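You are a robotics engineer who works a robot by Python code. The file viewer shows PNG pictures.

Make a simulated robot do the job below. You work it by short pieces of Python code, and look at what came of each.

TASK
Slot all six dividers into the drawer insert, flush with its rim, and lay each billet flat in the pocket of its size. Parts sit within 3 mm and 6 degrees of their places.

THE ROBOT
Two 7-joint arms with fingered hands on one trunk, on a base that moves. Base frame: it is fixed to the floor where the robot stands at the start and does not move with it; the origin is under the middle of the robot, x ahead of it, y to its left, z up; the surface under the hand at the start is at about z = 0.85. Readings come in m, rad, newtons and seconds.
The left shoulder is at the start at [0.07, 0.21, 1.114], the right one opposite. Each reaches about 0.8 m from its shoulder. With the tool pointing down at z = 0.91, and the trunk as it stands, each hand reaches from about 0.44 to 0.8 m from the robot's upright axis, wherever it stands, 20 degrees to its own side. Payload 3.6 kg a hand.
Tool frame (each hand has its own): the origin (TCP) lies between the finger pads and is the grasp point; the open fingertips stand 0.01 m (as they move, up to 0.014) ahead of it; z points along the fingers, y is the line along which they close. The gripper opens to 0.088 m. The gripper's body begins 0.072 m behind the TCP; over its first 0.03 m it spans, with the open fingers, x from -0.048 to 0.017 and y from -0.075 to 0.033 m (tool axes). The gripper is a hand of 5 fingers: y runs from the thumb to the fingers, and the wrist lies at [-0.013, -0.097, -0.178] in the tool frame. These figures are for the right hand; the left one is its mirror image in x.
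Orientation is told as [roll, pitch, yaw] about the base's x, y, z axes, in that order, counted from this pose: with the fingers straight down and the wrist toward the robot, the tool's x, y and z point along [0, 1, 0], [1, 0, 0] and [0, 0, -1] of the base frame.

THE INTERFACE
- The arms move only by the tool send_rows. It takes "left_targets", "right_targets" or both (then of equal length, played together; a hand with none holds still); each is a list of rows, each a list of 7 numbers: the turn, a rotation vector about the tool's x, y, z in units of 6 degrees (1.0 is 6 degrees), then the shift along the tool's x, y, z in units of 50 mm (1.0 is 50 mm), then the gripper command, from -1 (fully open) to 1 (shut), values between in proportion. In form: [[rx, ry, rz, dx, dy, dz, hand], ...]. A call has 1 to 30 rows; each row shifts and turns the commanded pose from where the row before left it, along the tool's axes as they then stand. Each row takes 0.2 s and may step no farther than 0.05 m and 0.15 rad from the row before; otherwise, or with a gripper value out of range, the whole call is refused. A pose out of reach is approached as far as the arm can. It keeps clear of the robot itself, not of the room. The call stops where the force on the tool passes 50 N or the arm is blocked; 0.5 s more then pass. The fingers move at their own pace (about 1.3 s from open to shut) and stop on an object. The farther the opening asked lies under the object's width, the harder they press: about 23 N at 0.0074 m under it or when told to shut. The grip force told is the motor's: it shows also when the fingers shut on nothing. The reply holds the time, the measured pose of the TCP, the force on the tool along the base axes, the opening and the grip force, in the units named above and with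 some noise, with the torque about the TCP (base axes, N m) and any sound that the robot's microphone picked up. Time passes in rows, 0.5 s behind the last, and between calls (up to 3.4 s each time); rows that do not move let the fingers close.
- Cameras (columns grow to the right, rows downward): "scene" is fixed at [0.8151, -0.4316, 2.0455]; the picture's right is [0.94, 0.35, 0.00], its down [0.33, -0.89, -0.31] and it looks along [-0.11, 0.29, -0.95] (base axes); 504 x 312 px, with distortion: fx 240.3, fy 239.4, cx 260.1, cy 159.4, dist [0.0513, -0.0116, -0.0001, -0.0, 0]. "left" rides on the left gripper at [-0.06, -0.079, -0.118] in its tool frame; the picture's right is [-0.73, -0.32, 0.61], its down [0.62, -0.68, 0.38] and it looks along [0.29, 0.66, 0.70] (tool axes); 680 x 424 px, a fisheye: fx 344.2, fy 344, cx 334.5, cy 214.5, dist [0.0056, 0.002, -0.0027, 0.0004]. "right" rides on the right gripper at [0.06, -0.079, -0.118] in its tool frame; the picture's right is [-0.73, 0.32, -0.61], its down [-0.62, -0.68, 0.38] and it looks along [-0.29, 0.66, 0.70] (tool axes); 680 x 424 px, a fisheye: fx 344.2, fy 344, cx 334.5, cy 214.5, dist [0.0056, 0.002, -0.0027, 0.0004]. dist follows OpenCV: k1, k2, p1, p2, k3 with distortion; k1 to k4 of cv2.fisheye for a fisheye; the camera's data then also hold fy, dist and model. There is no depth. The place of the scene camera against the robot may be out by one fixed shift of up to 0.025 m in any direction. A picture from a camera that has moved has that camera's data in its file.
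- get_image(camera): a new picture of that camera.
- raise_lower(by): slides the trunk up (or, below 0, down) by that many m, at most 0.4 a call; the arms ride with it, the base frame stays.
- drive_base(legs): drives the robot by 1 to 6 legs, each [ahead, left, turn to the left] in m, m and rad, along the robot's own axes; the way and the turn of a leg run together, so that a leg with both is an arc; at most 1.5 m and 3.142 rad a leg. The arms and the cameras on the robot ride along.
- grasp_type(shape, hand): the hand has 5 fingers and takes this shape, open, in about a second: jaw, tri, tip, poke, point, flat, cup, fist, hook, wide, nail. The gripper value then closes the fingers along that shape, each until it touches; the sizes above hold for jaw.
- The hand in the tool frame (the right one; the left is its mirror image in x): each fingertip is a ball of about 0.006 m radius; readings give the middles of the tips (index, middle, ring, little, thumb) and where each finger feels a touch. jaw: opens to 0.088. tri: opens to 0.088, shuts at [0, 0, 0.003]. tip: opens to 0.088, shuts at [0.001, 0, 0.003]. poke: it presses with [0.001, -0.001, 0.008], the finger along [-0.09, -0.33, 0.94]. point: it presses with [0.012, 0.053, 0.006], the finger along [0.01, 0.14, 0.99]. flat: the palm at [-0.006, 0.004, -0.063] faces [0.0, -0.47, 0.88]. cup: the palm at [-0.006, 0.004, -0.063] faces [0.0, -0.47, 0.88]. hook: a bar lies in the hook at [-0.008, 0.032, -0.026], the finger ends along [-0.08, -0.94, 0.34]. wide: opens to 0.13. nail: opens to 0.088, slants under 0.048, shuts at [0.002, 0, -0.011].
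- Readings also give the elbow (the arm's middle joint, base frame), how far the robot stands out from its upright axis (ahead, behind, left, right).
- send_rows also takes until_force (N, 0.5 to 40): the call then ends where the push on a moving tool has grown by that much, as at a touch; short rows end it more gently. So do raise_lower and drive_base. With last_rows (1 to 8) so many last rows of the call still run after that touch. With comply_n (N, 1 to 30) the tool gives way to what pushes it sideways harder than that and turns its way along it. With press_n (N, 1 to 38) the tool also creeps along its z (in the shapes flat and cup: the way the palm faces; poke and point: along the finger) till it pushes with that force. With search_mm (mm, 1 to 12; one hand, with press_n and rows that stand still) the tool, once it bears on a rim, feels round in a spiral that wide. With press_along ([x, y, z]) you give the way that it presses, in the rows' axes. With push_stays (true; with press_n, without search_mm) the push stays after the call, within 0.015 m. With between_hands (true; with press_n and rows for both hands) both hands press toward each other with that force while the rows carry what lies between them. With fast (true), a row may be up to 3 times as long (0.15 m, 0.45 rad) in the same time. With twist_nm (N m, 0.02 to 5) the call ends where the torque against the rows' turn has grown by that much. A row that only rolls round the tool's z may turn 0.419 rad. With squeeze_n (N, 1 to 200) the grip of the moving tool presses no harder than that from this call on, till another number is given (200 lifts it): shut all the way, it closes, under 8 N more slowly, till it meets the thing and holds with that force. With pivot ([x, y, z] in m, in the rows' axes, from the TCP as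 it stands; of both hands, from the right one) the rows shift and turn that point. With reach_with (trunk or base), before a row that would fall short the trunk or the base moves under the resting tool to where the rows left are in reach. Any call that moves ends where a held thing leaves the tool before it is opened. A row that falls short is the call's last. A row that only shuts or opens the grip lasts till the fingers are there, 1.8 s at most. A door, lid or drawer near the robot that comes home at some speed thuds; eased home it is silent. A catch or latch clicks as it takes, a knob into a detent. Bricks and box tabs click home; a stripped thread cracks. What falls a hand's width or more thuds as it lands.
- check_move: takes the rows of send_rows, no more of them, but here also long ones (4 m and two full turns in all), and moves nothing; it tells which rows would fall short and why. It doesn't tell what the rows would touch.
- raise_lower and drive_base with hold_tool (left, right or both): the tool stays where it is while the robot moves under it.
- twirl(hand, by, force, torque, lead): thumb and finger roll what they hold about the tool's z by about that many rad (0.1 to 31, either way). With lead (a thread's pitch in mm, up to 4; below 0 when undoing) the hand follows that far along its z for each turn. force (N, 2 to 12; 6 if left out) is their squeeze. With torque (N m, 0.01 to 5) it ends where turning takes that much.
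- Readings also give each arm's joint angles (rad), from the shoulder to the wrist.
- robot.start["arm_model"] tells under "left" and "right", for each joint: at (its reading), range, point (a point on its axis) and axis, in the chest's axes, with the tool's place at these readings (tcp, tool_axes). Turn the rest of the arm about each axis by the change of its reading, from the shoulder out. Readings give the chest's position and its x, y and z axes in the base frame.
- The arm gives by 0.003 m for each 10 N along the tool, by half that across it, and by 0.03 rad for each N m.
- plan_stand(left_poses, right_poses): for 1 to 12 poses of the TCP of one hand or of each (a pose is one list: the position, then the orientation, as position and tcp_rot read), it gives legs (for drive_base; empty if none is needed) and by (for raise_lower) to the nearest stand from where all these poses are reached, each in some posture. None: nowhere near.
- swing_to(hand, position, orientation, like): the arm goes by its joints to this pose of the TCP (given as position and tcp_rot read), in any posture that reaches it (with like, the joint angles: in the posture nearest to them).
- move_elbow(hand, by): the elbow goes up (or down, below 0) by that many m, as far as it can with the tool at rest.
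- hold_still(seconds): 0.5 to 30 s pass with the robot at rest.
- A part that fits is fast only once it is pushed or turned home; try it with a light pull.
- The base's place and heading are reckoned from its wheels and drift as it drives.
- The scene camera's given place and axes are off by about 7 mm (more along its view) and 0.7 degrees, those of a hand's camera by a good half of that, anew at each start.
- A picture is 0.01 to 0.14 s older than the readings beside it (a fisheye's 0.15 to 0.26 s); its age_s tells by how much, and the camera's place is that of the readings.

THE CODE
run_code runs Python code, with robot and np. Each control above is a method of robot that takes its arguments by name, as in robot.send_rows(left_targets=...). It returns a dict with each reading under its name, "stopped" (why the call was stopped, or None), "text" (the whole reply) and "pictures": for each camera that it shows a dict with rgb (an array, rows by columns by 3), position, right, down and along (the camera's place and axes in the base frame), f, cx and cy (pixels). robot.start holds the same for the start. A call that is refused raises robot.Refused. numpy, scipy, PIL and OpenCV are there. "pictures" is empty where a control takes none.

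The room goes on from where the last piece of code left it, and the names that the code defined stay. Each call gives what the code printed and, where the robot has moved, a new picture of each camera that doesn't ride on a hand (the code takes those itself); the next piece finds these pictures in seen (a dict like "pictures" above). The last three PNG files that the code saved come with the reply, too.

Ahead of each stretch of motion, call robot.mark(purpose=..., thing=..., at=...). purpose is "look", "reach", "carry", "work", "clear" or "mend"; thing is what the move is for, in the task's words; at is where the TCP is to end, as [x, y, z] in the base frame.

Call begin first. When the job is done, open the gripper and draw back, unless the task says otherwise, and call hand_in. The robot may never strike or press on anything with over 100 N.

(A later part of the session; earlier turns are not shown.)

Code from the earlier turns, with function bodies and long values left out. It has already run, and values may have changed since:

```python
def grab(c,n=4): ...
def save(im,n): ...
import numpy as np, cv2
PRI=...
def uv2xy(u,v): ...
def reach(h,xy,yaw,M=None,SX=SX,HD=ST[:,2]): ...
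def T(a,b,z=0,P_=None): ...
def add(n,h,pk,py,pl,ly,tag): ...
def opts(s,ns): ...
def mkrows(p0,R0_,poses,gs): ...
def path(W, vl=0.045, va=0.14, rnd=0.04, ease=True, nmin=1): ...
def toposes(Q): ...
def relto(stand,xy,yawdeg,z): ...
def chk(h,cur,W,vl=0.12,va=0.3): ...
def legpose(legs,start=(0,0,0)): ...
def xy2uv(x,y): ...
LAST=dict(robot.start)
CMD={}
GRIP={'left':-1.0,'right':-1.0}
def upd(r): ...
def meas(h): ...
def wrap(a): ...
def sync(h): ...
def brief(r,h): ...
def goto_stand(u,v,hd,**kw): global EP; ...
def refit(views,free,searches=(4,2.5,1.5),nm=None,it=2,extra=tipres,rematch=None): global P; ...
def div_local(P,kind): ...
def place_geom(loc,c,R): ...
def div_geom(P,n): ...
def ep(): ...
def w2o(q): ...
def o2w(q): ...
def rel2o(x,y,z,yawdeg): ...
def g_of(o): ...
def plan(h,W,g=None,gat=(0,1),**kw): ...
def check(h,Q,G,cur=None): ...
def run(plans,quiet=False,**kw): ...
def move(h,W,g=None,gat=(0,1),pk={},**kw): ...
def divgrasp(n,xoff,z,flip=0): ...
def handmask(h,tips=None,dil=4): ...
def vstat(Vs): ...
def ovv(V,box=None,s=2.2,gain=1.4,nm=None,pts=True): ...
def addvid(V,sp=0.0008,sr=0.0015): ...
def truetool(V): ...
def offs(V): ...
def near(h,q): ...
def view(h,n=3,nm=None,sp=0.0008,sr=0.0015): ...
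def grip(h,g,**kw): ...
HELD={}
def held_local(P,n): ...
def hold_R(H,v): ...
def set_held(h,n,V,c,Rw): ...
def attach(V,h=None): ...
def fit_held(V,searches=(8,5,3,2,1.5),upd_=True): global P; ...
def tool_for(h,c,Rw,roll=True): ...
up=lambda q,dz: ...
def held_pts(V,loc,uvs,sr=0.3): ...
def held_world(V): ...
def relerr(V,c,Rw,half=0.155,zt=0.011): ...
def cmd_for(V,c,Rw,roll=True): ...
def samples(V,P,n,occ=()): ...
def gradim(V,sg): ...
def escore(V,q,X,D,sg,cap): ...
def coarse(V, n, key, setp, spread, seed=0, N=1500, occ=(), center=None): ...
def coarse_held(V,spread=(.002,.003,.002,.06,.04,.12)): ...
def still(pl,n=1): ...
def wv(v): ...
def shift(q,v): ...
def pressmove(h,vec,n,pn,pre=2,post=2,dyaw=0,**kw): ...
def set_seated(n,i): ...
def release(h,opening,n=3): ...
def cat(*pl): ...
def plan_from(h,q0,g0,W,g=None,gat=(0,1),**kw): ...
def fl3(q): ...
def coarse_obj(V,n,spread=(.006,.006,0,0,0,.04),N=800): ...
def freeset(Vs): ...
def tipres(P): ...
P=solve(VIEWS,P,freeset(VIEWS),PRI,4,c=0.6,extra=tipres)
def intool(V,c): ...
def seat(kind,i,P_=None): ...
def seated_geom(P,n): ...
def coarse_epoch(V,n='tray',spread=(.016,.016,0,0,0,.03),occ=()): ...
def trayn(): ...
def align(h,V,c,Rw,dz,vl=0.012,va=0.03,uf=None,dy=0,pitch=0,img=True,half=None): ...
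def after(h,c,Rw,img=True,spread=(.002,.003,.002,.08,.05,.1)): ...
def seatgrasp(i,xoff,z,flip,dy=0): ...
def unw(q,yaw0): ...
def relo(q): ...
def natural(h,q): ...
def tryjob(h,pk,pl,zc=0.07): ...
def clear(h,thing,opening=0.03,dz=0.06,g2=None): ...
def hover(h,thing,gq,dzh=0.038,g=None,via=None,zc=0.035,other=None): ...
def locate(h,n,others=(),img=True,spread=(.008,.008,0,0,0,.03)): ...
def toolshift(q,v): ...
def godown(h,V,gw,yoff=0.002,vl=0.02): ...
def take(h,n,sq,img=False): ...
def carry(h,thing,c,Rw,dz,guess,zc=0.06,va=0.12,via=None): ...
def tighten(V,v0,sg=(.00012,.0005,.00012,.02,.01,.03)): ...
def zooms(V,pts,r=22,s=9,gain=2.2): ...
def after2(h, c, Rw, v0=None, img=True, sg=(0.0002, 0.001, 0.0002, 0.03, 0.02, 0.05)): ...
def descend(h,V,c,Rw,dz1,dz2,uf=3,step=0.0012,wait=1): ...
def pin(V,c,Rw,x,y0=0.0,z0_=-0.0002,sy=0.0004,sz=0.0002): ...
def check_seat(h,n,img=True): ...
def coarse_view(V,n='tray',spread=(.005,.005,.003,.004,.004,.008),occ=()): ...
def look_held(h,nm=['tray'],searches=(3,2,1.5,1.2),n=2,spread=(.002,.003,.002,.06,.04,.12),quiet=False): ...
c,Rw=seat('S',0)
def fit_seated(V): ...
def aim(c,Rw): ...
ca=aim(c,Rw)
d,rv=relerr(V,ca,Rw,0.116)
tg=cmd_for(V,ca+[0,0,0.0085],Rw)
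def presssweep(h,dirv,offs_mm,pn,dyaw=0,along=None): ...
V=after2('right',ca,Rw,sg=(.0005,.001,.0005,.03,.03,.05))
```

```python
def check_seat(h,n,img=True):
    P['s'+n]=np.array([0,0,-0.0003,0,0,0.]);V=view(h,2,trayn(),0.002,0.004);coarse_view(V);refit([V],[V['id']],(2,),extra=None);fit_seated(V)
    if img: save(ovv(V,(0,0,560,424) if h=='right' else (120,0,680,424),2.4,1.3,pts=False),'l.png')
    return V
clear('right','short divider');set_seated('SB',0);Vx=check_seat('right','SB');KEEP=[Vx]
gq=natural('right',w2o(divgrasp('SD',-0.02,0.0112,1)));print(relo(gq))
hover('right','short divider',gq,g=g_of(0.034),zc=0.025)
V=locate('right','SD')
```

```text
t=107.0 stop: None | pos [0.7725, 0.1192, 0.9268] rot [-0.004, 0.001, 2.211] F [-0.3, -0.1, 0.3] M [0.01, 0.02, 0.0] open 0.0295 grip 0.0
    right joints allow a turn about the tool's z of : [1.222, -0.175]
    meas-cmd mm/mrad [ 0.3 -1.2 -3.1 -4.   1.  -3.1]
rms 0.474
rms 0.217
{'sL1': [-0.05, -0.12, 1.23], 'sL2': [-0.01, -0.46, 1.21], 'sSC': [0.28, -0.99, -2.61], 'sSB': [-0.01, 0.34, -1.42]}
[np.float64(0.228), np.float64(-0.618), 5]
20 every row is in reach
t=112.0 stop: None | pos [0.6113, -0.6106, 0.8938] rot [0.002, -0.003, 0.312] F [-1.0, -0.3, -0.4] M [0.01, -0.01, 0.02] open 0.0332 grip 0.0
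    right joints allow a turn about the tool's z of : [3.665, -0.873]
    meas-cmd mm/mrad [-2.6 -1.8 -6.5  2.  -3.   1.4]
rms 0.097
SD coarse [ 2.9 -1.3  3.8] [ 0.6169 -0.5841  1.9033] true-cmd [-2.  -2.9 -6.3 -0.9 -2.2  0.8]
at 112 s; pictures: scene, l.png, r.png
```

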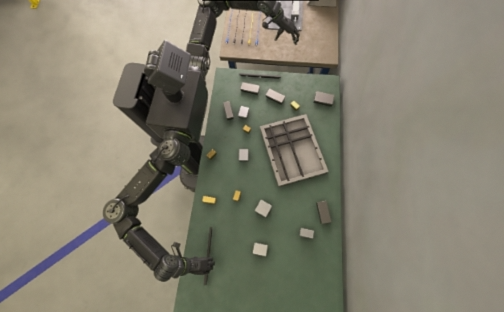

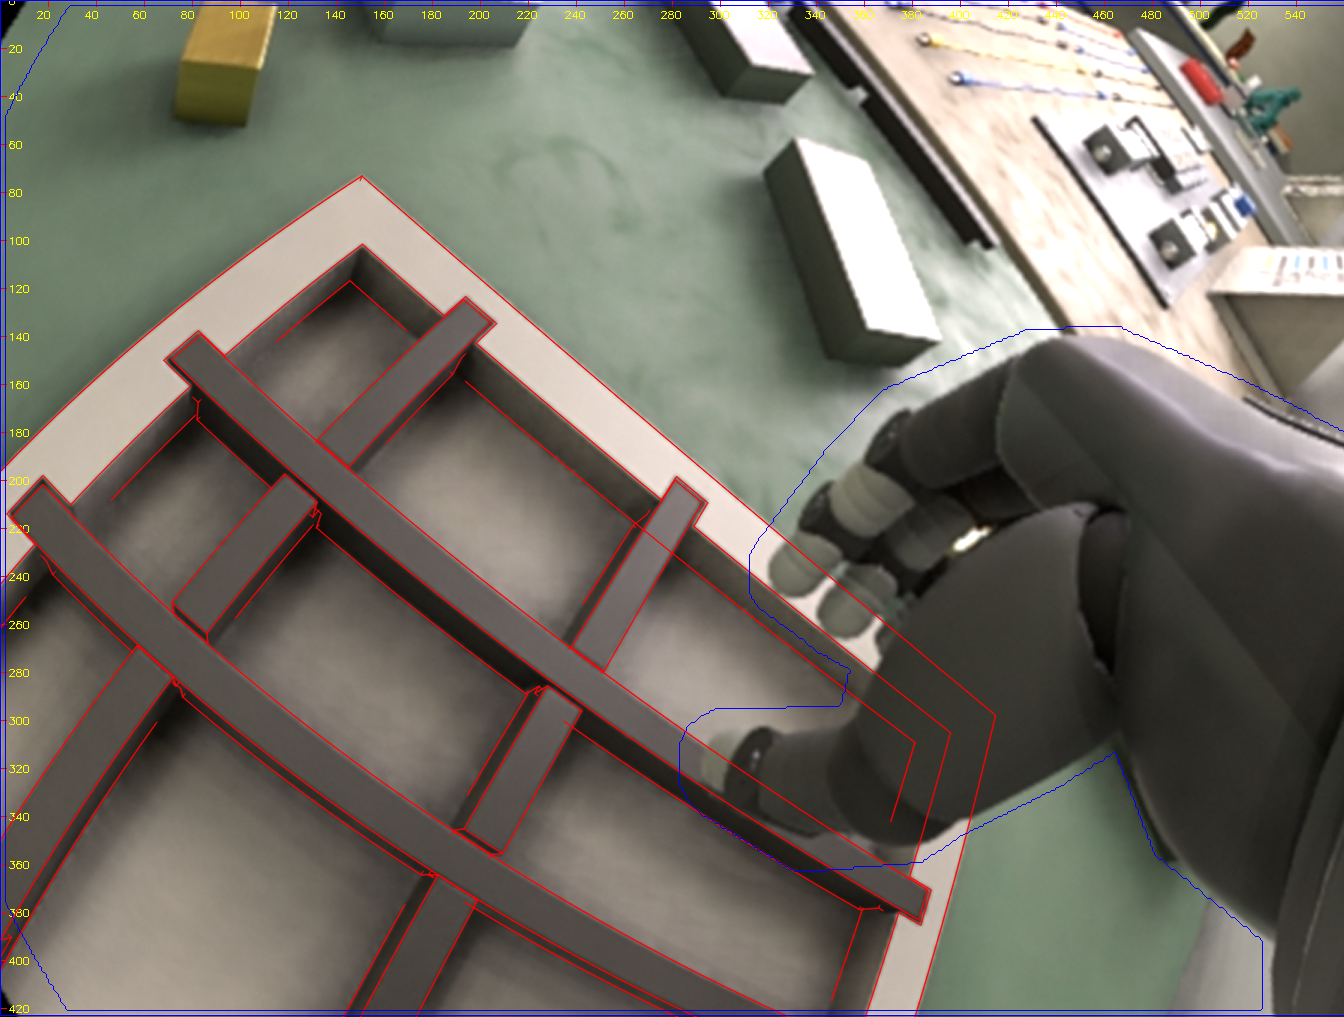

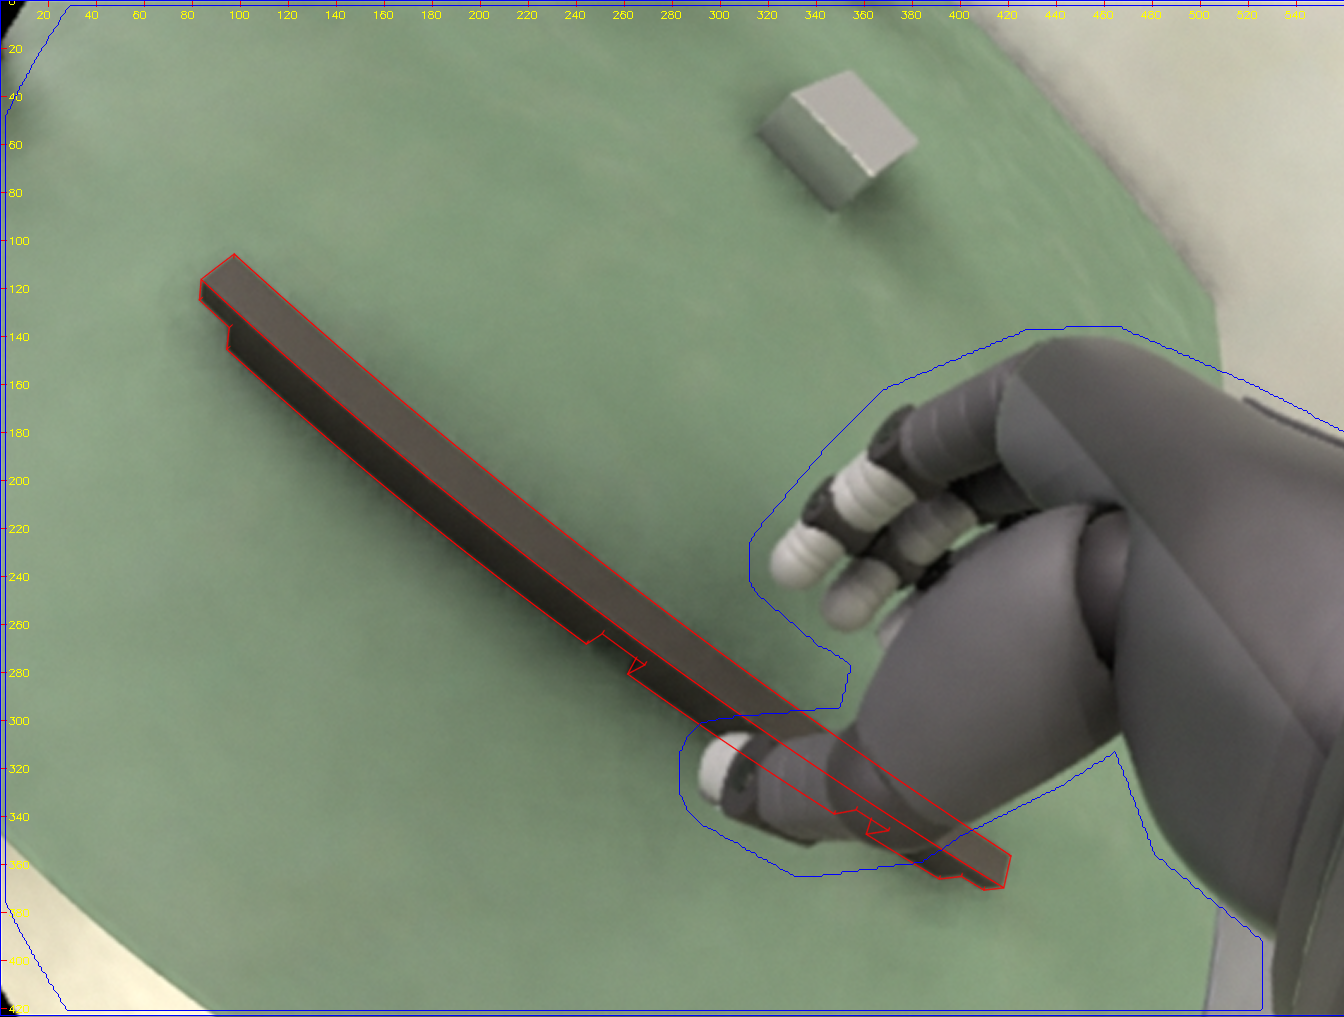

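```python
godown('right',V,divgrasp('SD',-0.02,0.0112,1),yoff=0.001)
V=take('right','SD',10)
r=grip('right',1.0,squeeze_n=10)
c,Rw=seat('S',3)
if carry('right','short divider',c,Rw,0.029,(0.0,-0.02,0.07)):
    V=after('right',c,Rw,spread=(.003,.005,.003,.1,.1,.12))
```

```text
t=113.2 stop: None | pos [0.6174, -0.606, 0.8628] rot [0.002, -0.001, 0.312] F [-0.4, -0.2, -0.4] M [0.0, 0.02, -0.02] open 0.0332 grip 0.0
    right joints allow a turn about the tool's z of : [3.84, -0.873]
    meas-cmd mm/mrad [-2.7  1.3 -5.8  1.1 -3.2 -2.1]
rms 0.091
in tool [18.4 -2.4 12.2]
t=115.2 stop: None | pos [0.6175, -0.606, 0.8627] rot [0.0, -0.001, 0.312] F [-0.3, -0.1, -0.6] M [-0.01, 0.0, 0.05] open 0.0031 grip 9.9
    left_mean force : [-0.2, 0.03, 0.1]
    right_mean force : [0.2, 0.11, 0.2]
    right_touch : [[0.0049, 0.0038, 0.0041], [-0.0086, 0.0023, 0.0034], [-0.0216, -0.0008, 0.0], None, [0.0009, -0.0072, 0.0027]]
    right joints allow a turn about the tool's z of : [3.84, -0.873]
    meas-cmd mm/mrad [-2.6  1.3 -5.9 -0.9 -3.2 -2.1]
20 every row is in reach
t=120.6 stop: None | pos [0.8552, -0.058, 0.8941] rot [0.021, 0.0, -0.87] F [0.2, 0.1, -0.5] M [-0.01, 0.01, 0.02] open 0.0013 grip 10.0
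    right_touch : [[0.0044, 0.0044, 0.0033], [-0.0096, 0.0014, 0.0025], [-0.0222, -0.0001, 0.0011], None, [-0.0009, -0.007, 0.003]]
    right joints allow a turn about the tool's z of : [0.349, -1.571]
    meas-cmd mm/mrad [ 1.   1.  -2.7  1.   0.7  1.8]
rms 0.209
held [ 18.3   0.6  12.   33.  -22.2 161.2] true-cmd [-0.8  0.5 -3.5 -1.4  0.9 -4.4]
rel mm [-0.46  0.19 25.63] rot mrad [ 34.5   4.8 -95.3] ends [[0.11, 10.84, 26.37], [-0.95, -11.22, 24.87]]
at 121 s; pictures: scene, r.png
```

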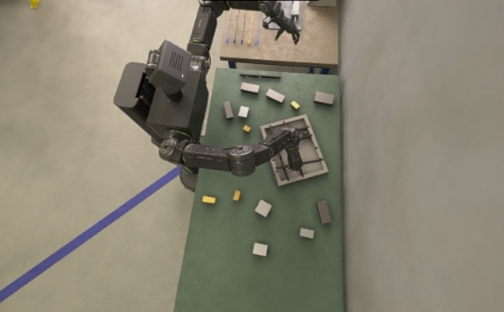

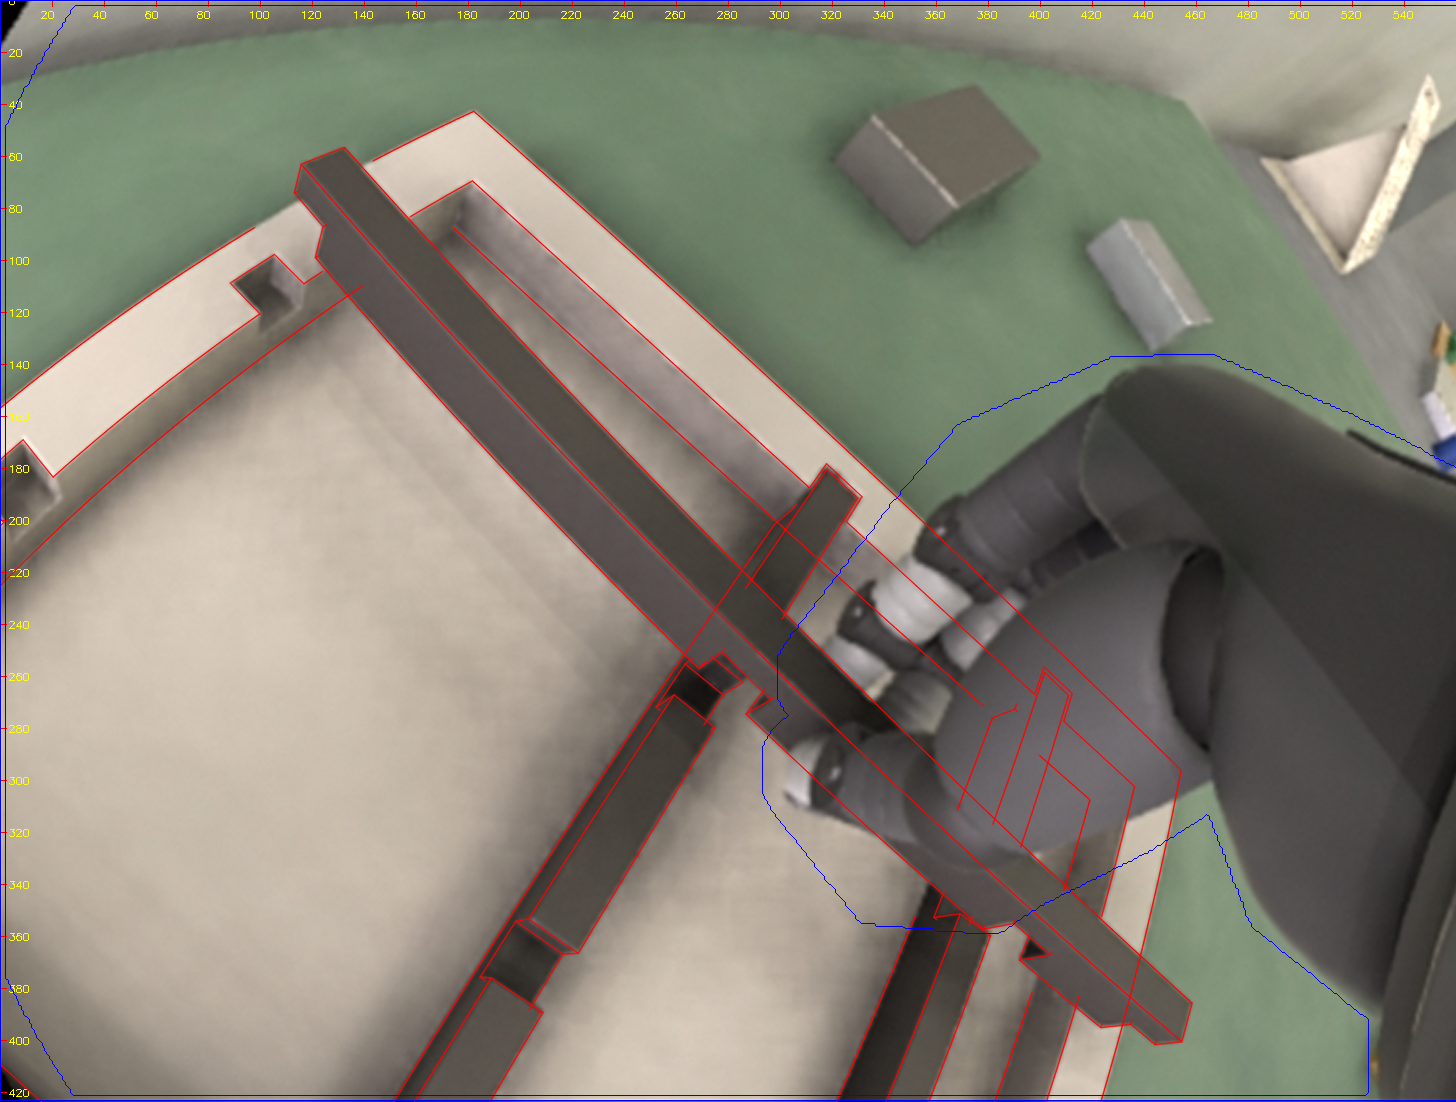

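```python
fit_seated(V);ca=aim(c,Rw);print((ca-c)@Rw*1000)
V=align('right',V,ca,Rw,0.0185,vl=0.004,va=0.03,img=False)
d,rv=relerr(V,ca,Rw,0.116)
if abs(d[0])<0.0015 and abs(rv[2])<0.03:
    r=descend('right',V,ca,Rw,0.0178,0.009,uf=3,step=0.002,wait=0)
    V=after2('right',ca,Rw)
```

```text
rms 0.17
{'sL1': [-0.05, -0.06, 0.58], 'sL2': [-0.13, -0.19, 2.03], 'sSC': [0.28, -0.99, 0.0], 'sSB': [-0.01, 0.34, 0.0]}
[-0.0961  0.0641  0.    ]
t=122.0 stop: None | pos [0.856, -0.0606, 0.8867] rot [0.022, -0.031, -0.774] F [0.0, 0.9, 0.0] M [-0.01, 0.0, -0.03] open 0.0013 grip 9.8
    right_touch : [[0.0055, 0.0044, 0.0041], [-0.0086, 0.001, 0.0027], [-0.0237, -0.0008, 0.0006], None, [-0.0015, -0.0067, 0.0031]]
    right joints allow a turn about the tool's z of : [0.524, -1.396]
    meas-cmd mm/mrad [ 0.6 -0.6 -2.9  0.4  3.4  1.9]
rms 0.188
held [ 18.2   0.7  12.   10.3 -23.4 159.8] true-cmd [ -0.7  -0.3  -3.7  -2.5   1.9 -11.7]
rel mm [-0.56 -0.92 18.4 ] rot mrad [-20.7   0.2  -5.6] ends [[-0.55, -0.05, 18.41], [-0.56, -1.34, 18.39]]
rel mm [-0.56 -0.92 18.4 ] rot mrad [-20.7   0.2  -5.6] ends [[-0.55, -0.05, 18.41], [-0.56, -1.34, 18.39]]
t=123.6 stop: None | pos [0.8564, -0.0602, 0.8767] rot [0.028, -0.016, -0.777] F [-0.5, -0.4, -1.2] M [-0.03, 0.03, -0.02] open 0.0012 grip 9.5
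    right_touch : [[0.0048, 0.0038, 0.0026], [-0.0087, 0.0028, 0.0052], [-0.0233, -0.0012, 0.0001], None, [-0.0007, -0.0072, 0.003]]
    right joints allow a turn about the tool's z of : [0.524, -1.396]
    meas-cmd mm/mrad [ 0.9 -1.  -3.5  2.8 -2.  -6.6]
rms 0.285
held [ 18.2   0.6  12.1  27.1 -25.4 160.1] true-cmd [ -1.2  -2.6  -4.5   5.1 -10.4  -4.7]
rel mm [-1.77 -1.51  8.21] rot mrad [ 5.7 -6.4  7.1] ends [[-1.83, -2.39, 7.47], [-1.84, -0.75, 8.95]]
at 124 s; pictures: scene, r.png
```

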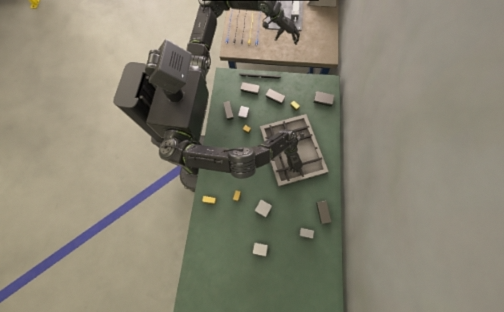

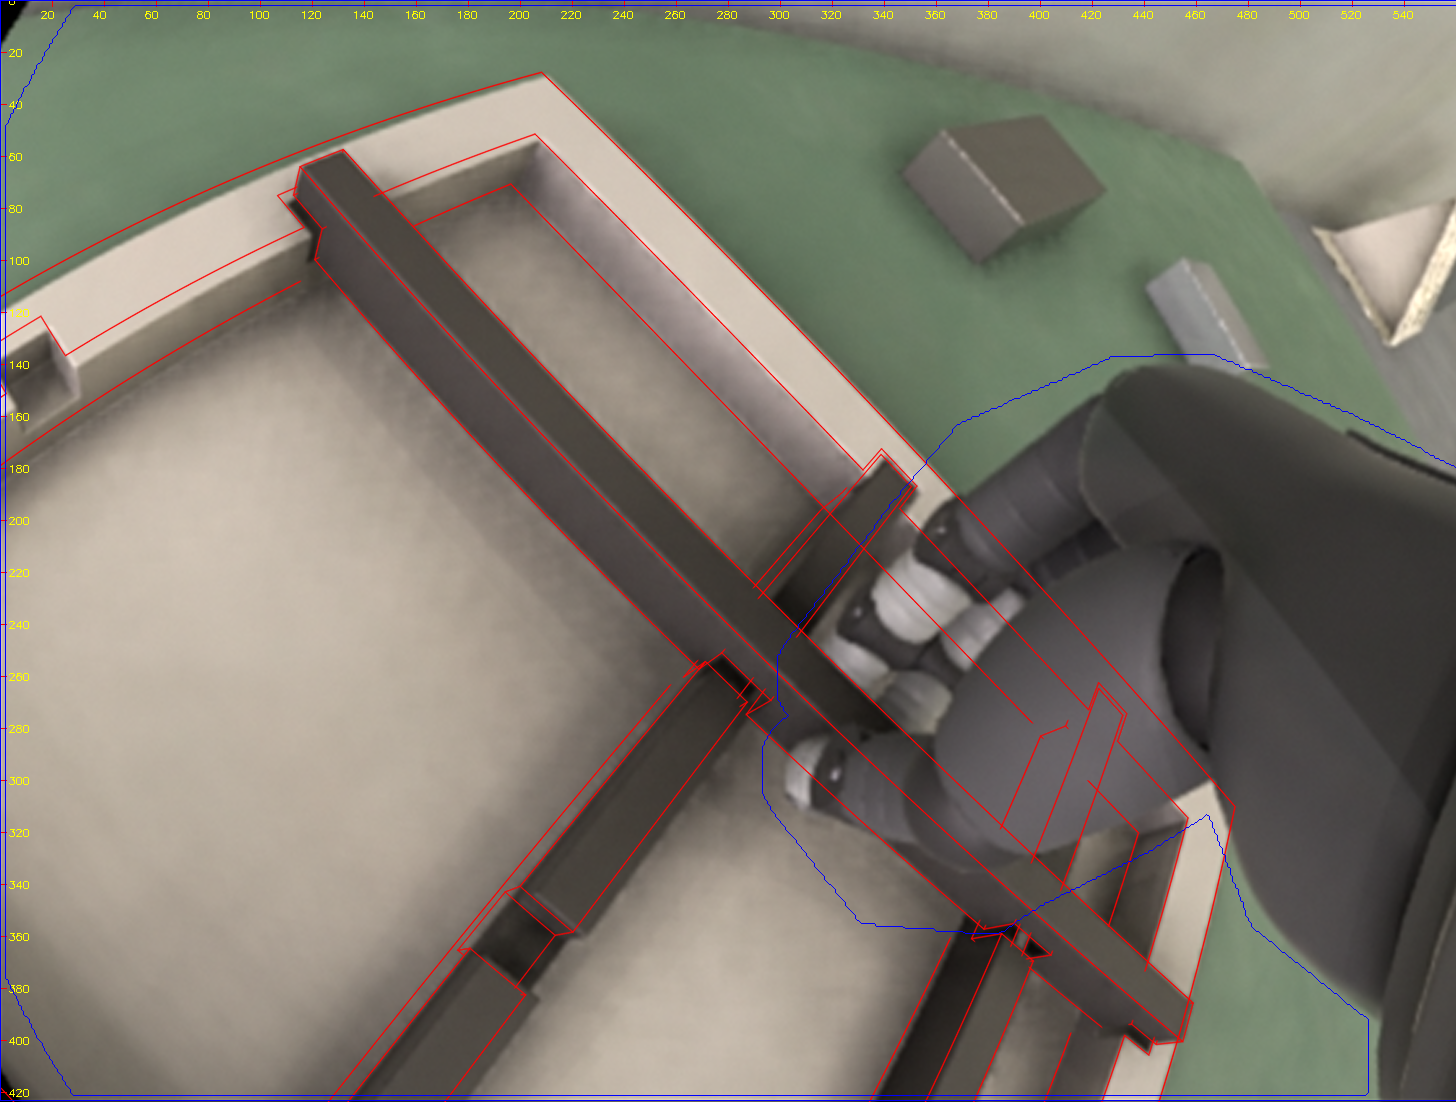

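```python
def after2(h,c,Rw,v0=None,img=True,sg=(.0002,.001,.0002,.03,.02,.05)):
    v0=HELD[h]['v'].copy() if v0 is None else v0;HELD[h]['v']=v0.copy()
    V=view(h,3,trayn(),0.003,0.006);attach(V);coarse_held(V,(.0002,.002,.0002,.05,.05,.08));P[V['hold']][[0,2]]=v0[[0,2]];coarse_view(V,occ=['held'])
    PRI[V['hold']]=(P[V['hold']].copy(),sg);refit([V],[V['id'],V['hold']],(3,2,1.5,1.2),extra=None);HELD[h]['v']=P[V['hold']].copy()
    print('held',(P[V['hold']]*1000).round(1),'true-cmd',(offs(V)*1000).round(1));V['rel']=relerr(V,c,Rw,half=0.116)
    if img: save(ovv(V,(0,0,560,424) if h=='right' else (120,0,680,424),2.6,1.4,pts=False),'r.png')
    return V
V=after2('right',ca,Rw)
```

```text
rms 0.204
held [ 18.2   0.6  12.1  31.2 -25.4 160.5] true-cmd [-0.  -0.6 -3.2 -0.5 -3.4 -9.6]
rel mm [ 0.41 -0.61  9.41] rot mrad [15.7  0.6  1.7] ends [[0.41, -0.98, 9.47], [0.41, -0.59, 9.34]]
at 124 s; pictures: r.png
```

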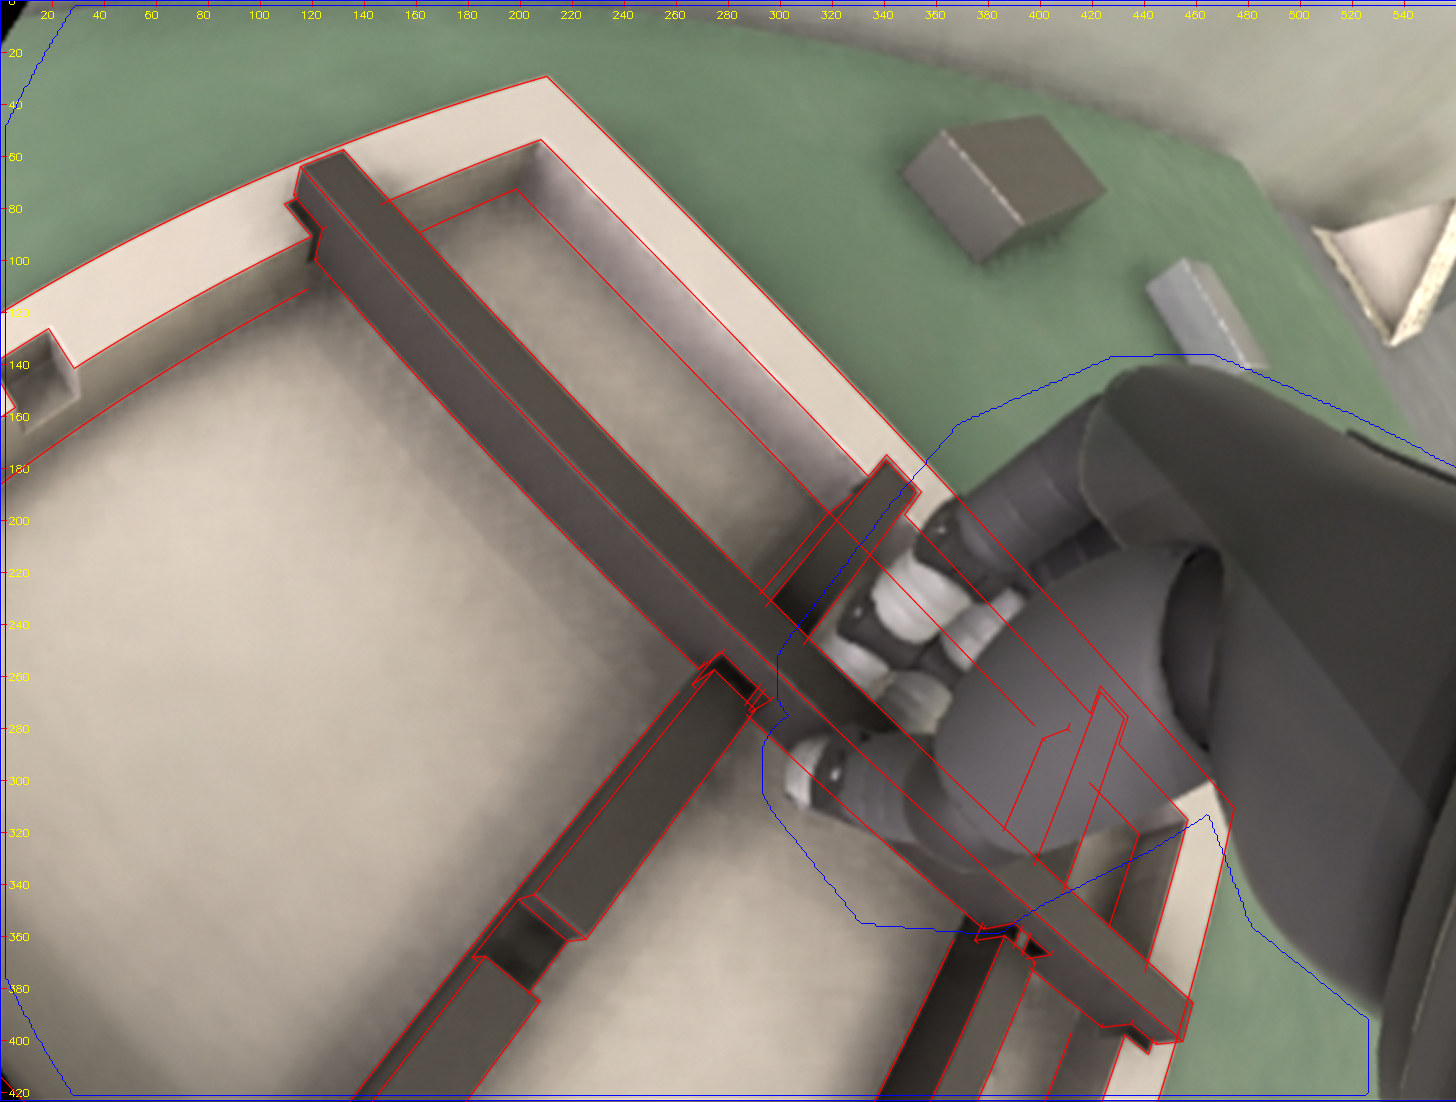

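```python
robot.mark(purpose='work',thing='short divider',at=fl3(up(CMD['right'],-0.009)))
r=descend('right',V,ca,Rw,0.0088,-0.0008,wait=0)
V=after2('right',ca,Rw,sg=(.0005,.001,.0005,.03,.03,.05))
```

```text
t=125.8 stop: stopped in row 9 (right hand): the force on the tool changed by as much as was asked; the commanded pose now lies on the row's line, as far along as the tool got | pos [0.8543, -0.0591, 0.8709] rot [0.029, -0.027, -0.773] F [0.1, 0.4, 0.7] M [-0.02, -0.02, -0.02] open 0.0013 grip 10.1
    right_touch : [[0.0047, 0.0041, 0.0031], [-0.0089, 0.0018, 0.0042], [-0.0226, -0.001, -0.0007], None, [-0.0013, -0.0064, 0.0026]]
    right joints allow a turn about the tool's z of : [0.524, -1.396]
    stopped in row 9 (right hand) : the force on the tool changed by as much as was asked; the commanded pose now lies on the row's line, as far along as the tool got
    meas-cmd mm/mrad [0. 0. 0. 0. 0. 0.]
rms 0.233
held [ 18.7   1.1  12.2  61.5   9.6 154.5] true-cmd [ 0.4 -0.2 -0.3 -1.  -2.6 -7.2]
rel mm [ 0.66 -0.28  2.97] rot mrad [ 37.2 -36.9   8.5] ends [[0.34, -1.6, -1.33], [0.17, 0.22, 7.25]]
at 126 s; pictures: scene, r.png
```

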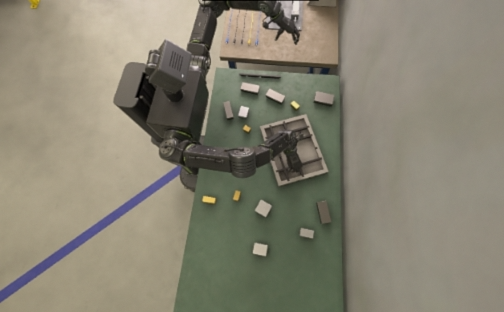

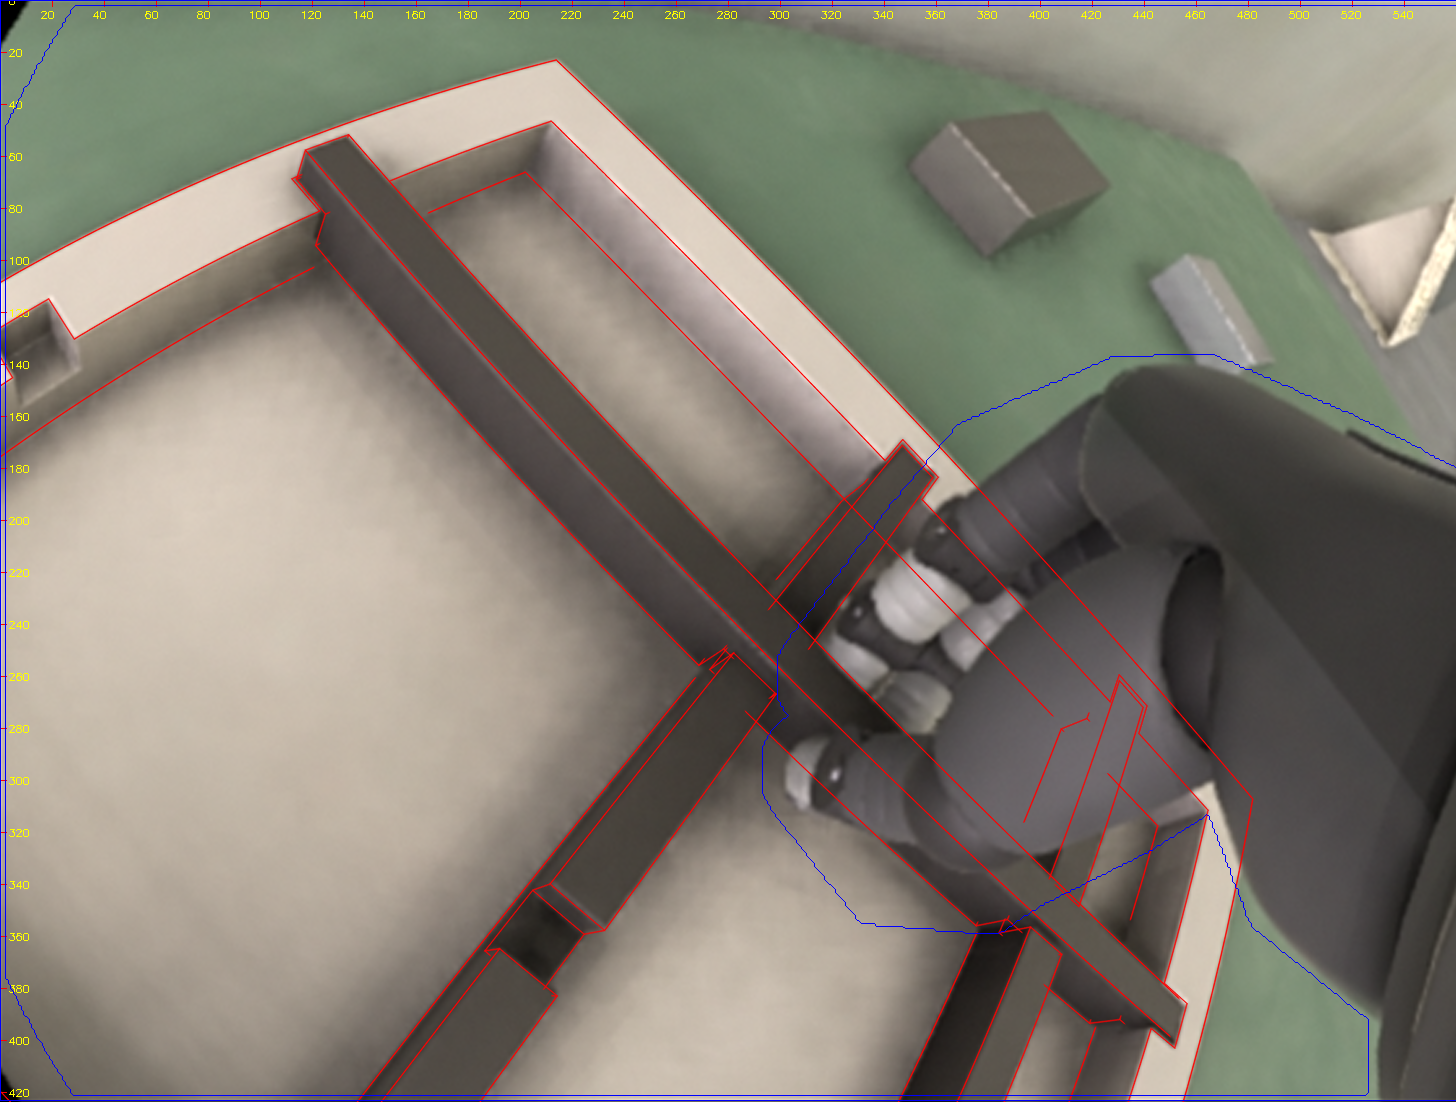

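```python
V['p']=grab('right',5);V.pop('spl',None)
PRI[V['hold']]=(np.array([18.3,0.7,12.1,40,5,157.])/1000,(.0003,.001,.0004,.04,.05,.05));P[V['hold']]=PRI[V['hold']][0].copy()
refit([V],[V['id'],V['hold']],(2.5,1.5,1.2),extra=pin(V,c,Rw,-0.116,sy=0.0006));print(P[V['hold']]*1000);HELD['right']['v']=P[V['hold']].copy();d,rv=relerr(V,c,Rw,0.116)
save(zooms(V,[c+Rw@[x,0,0.016] for x in (0.116,0,-0.075,-0.116)],gain=1.6),'r.png')
```

```text
rms 0.222
[ 18.5555   0.7578  11.6451  44.9277   3.7004 158.0359]
rel mm [0.37 0.17 3.56] rot mrad [ 20.1 -32.5   4.4] ends [[0.08, -0.53, -0.22], [-0.05, 0.42, 7.33]]
at 126 s; pictures: r.png
```

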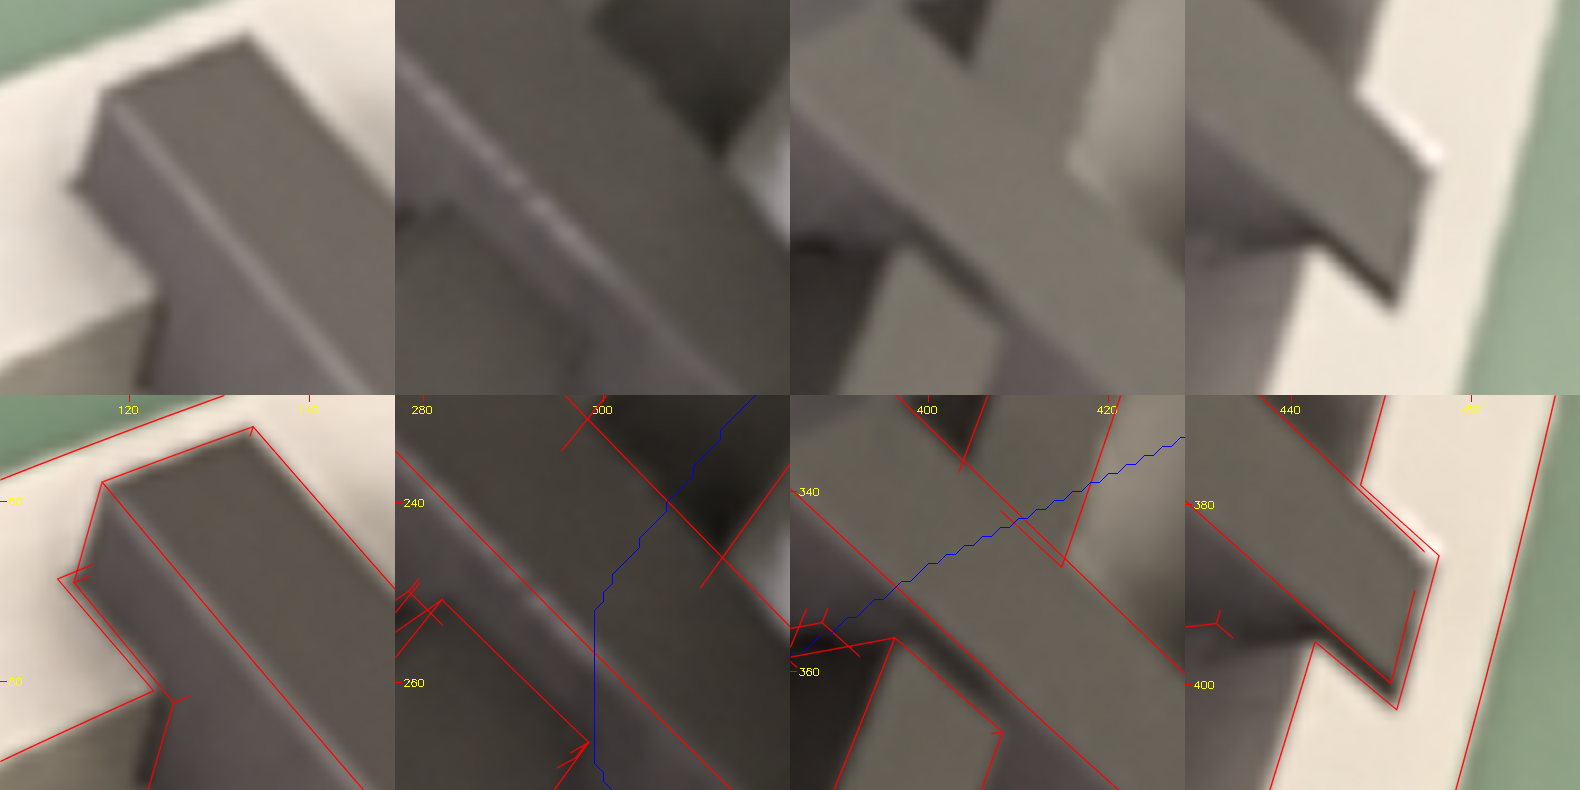

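```python
r=presssweep('right',Rw[:,1],[-0.3,-0.6,-0.7,-0.7,-0.6,-0.5,-0.5],3.0,dyaw=-0.004)
HELD['right']['v'][4]=-0.02
V=after2('right',c,Rw,sg=(.0005,.001,.0005,.03,.03,.05))
```

```text
t=127.4 stop: None | pos [0.8544, -0.0591, 0.8706] rot [0.032, -0.029, -0.776] F [-0.2, 0.1, 3.3] M [0.0, -0.04, 0.02] open 0.0013 grip 9.9
    right_touch : [[0.0051, 0.0046, 0.0044], [-0.0092, 0.002, 0.0041], [-0.0233, -0.0011, -0.0005], None, [-0.0006, -0.0069, 0.0044]]
    right joints allow a turn about the tool's z of : [0.524, -1.396]
    meas-cmd mm/mrad [-0.2  0.4 -0.3  3.  -2.   1. ]
rms 0.241
held [ 18.8   1.   11.8  62.8   5.7 158.2] true-cmd [ 0.1  0.2 -0.2 -0.4 -3.  -3.4]
rel mm [ 0.68 -0.14  3.17] rot mrad [ 38.  -33.7   4.7] ends [[0.38, -1.03, -0.76], [0.24, -0.09, 7.07]]
at 127 s; pictures: scene, r.png
```

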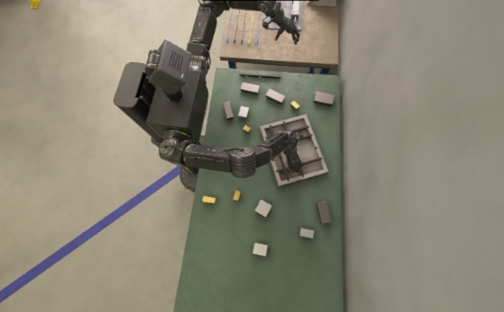

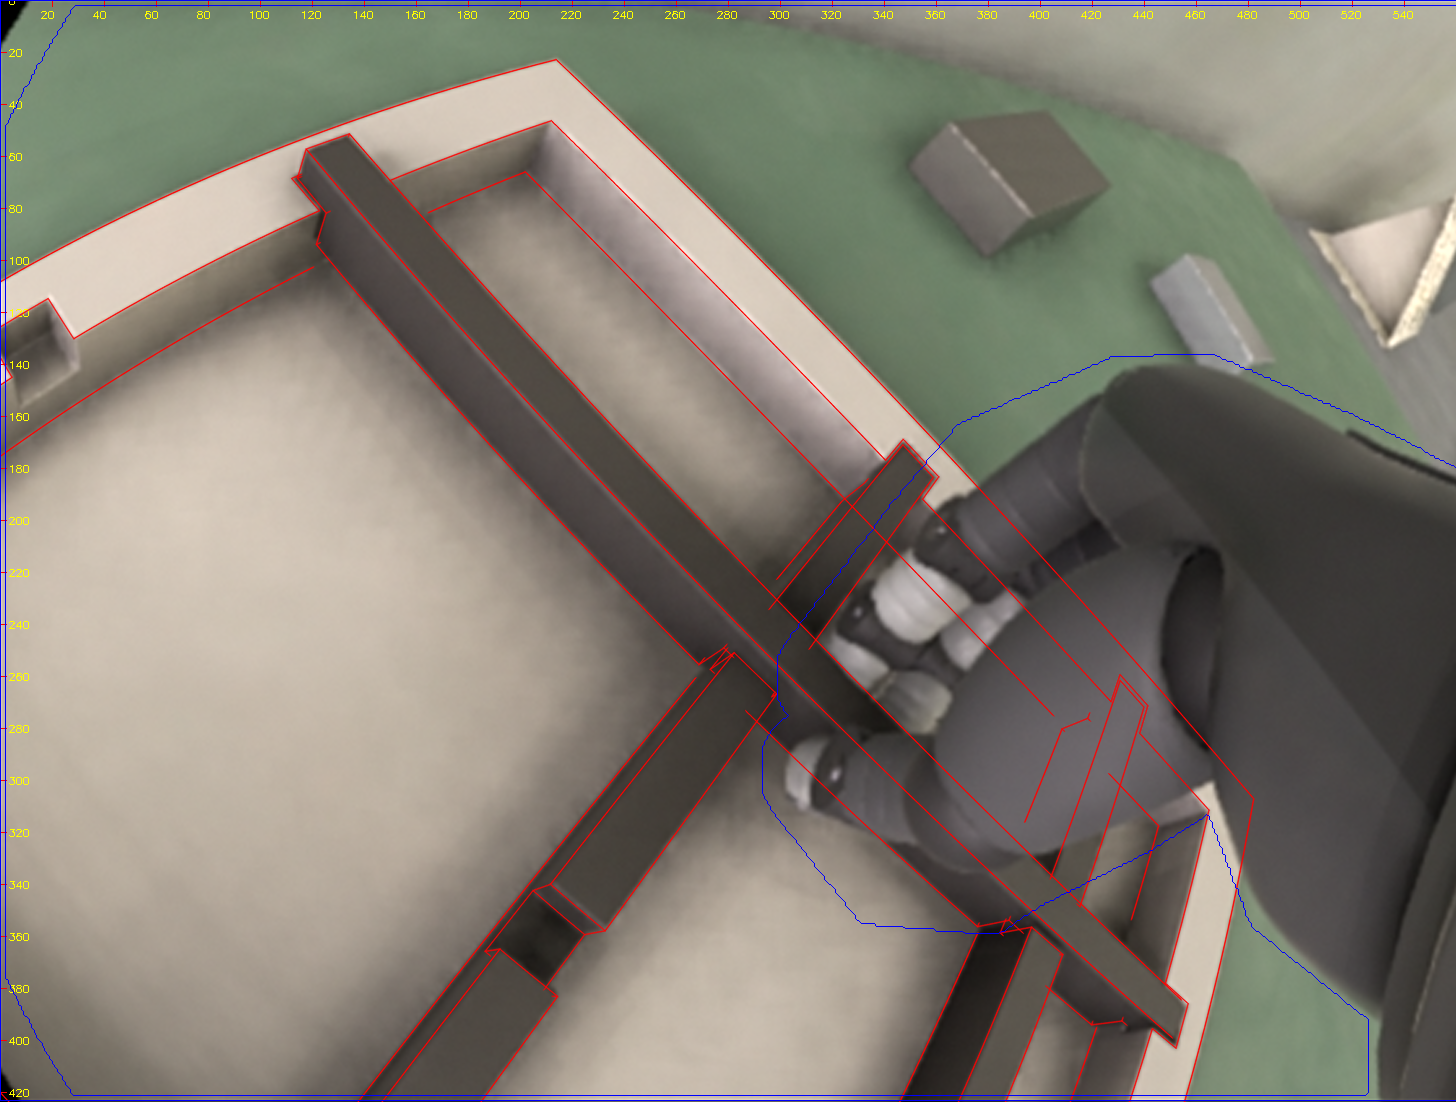

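```python
r=presssweep('right',Rw[:,1],[-0.4,-0.8,-1.1,-1.1,-1.1,-1.0,-0.8,-0.8],2.0)
HELD['right']['v'][4]=-0.02
V=after2('right',c,Rw,sg=(.0005,.001,.0005,.03,.03,.05))
```

```text
t=129.5 stop: None | pos [0.8558, -0.0597, 0.8688] rot [0.03, -0.028, -0.775] F [1.0, 0.7, -0.4] M [0.01, 0.02, -0.01] open 0.0016 grip 10.2
    right_touch : [[0.0051, 0.0025, 0.0039], [-0.009, 0.0004, 0.004], [-0.0229, -0.0019, 0.0005], None, [0.0, -0.0079, 0.0027]]
    right joints allow a turn about the tool's z of : [0.524, -1.396]
    meas-cmd mm/mrad [ 0.7  0.5 -1.8  1.  -1.   2. ]
rms 0.216
held [ 18.7   0.2  11.3   2.1 -33.6 165.2] true-cmd [ 0.1  0.1 -1.  -1.  -3.  -3.5]
rel mm [ 0.32 -0.21  1.12] rot mrad [-25.7   1.1  -3.9] ends [[0.33, 0.53, 1.23], [0.33, -0.38, 1.0]]
at 129 s; pictures: scene, r.png
```

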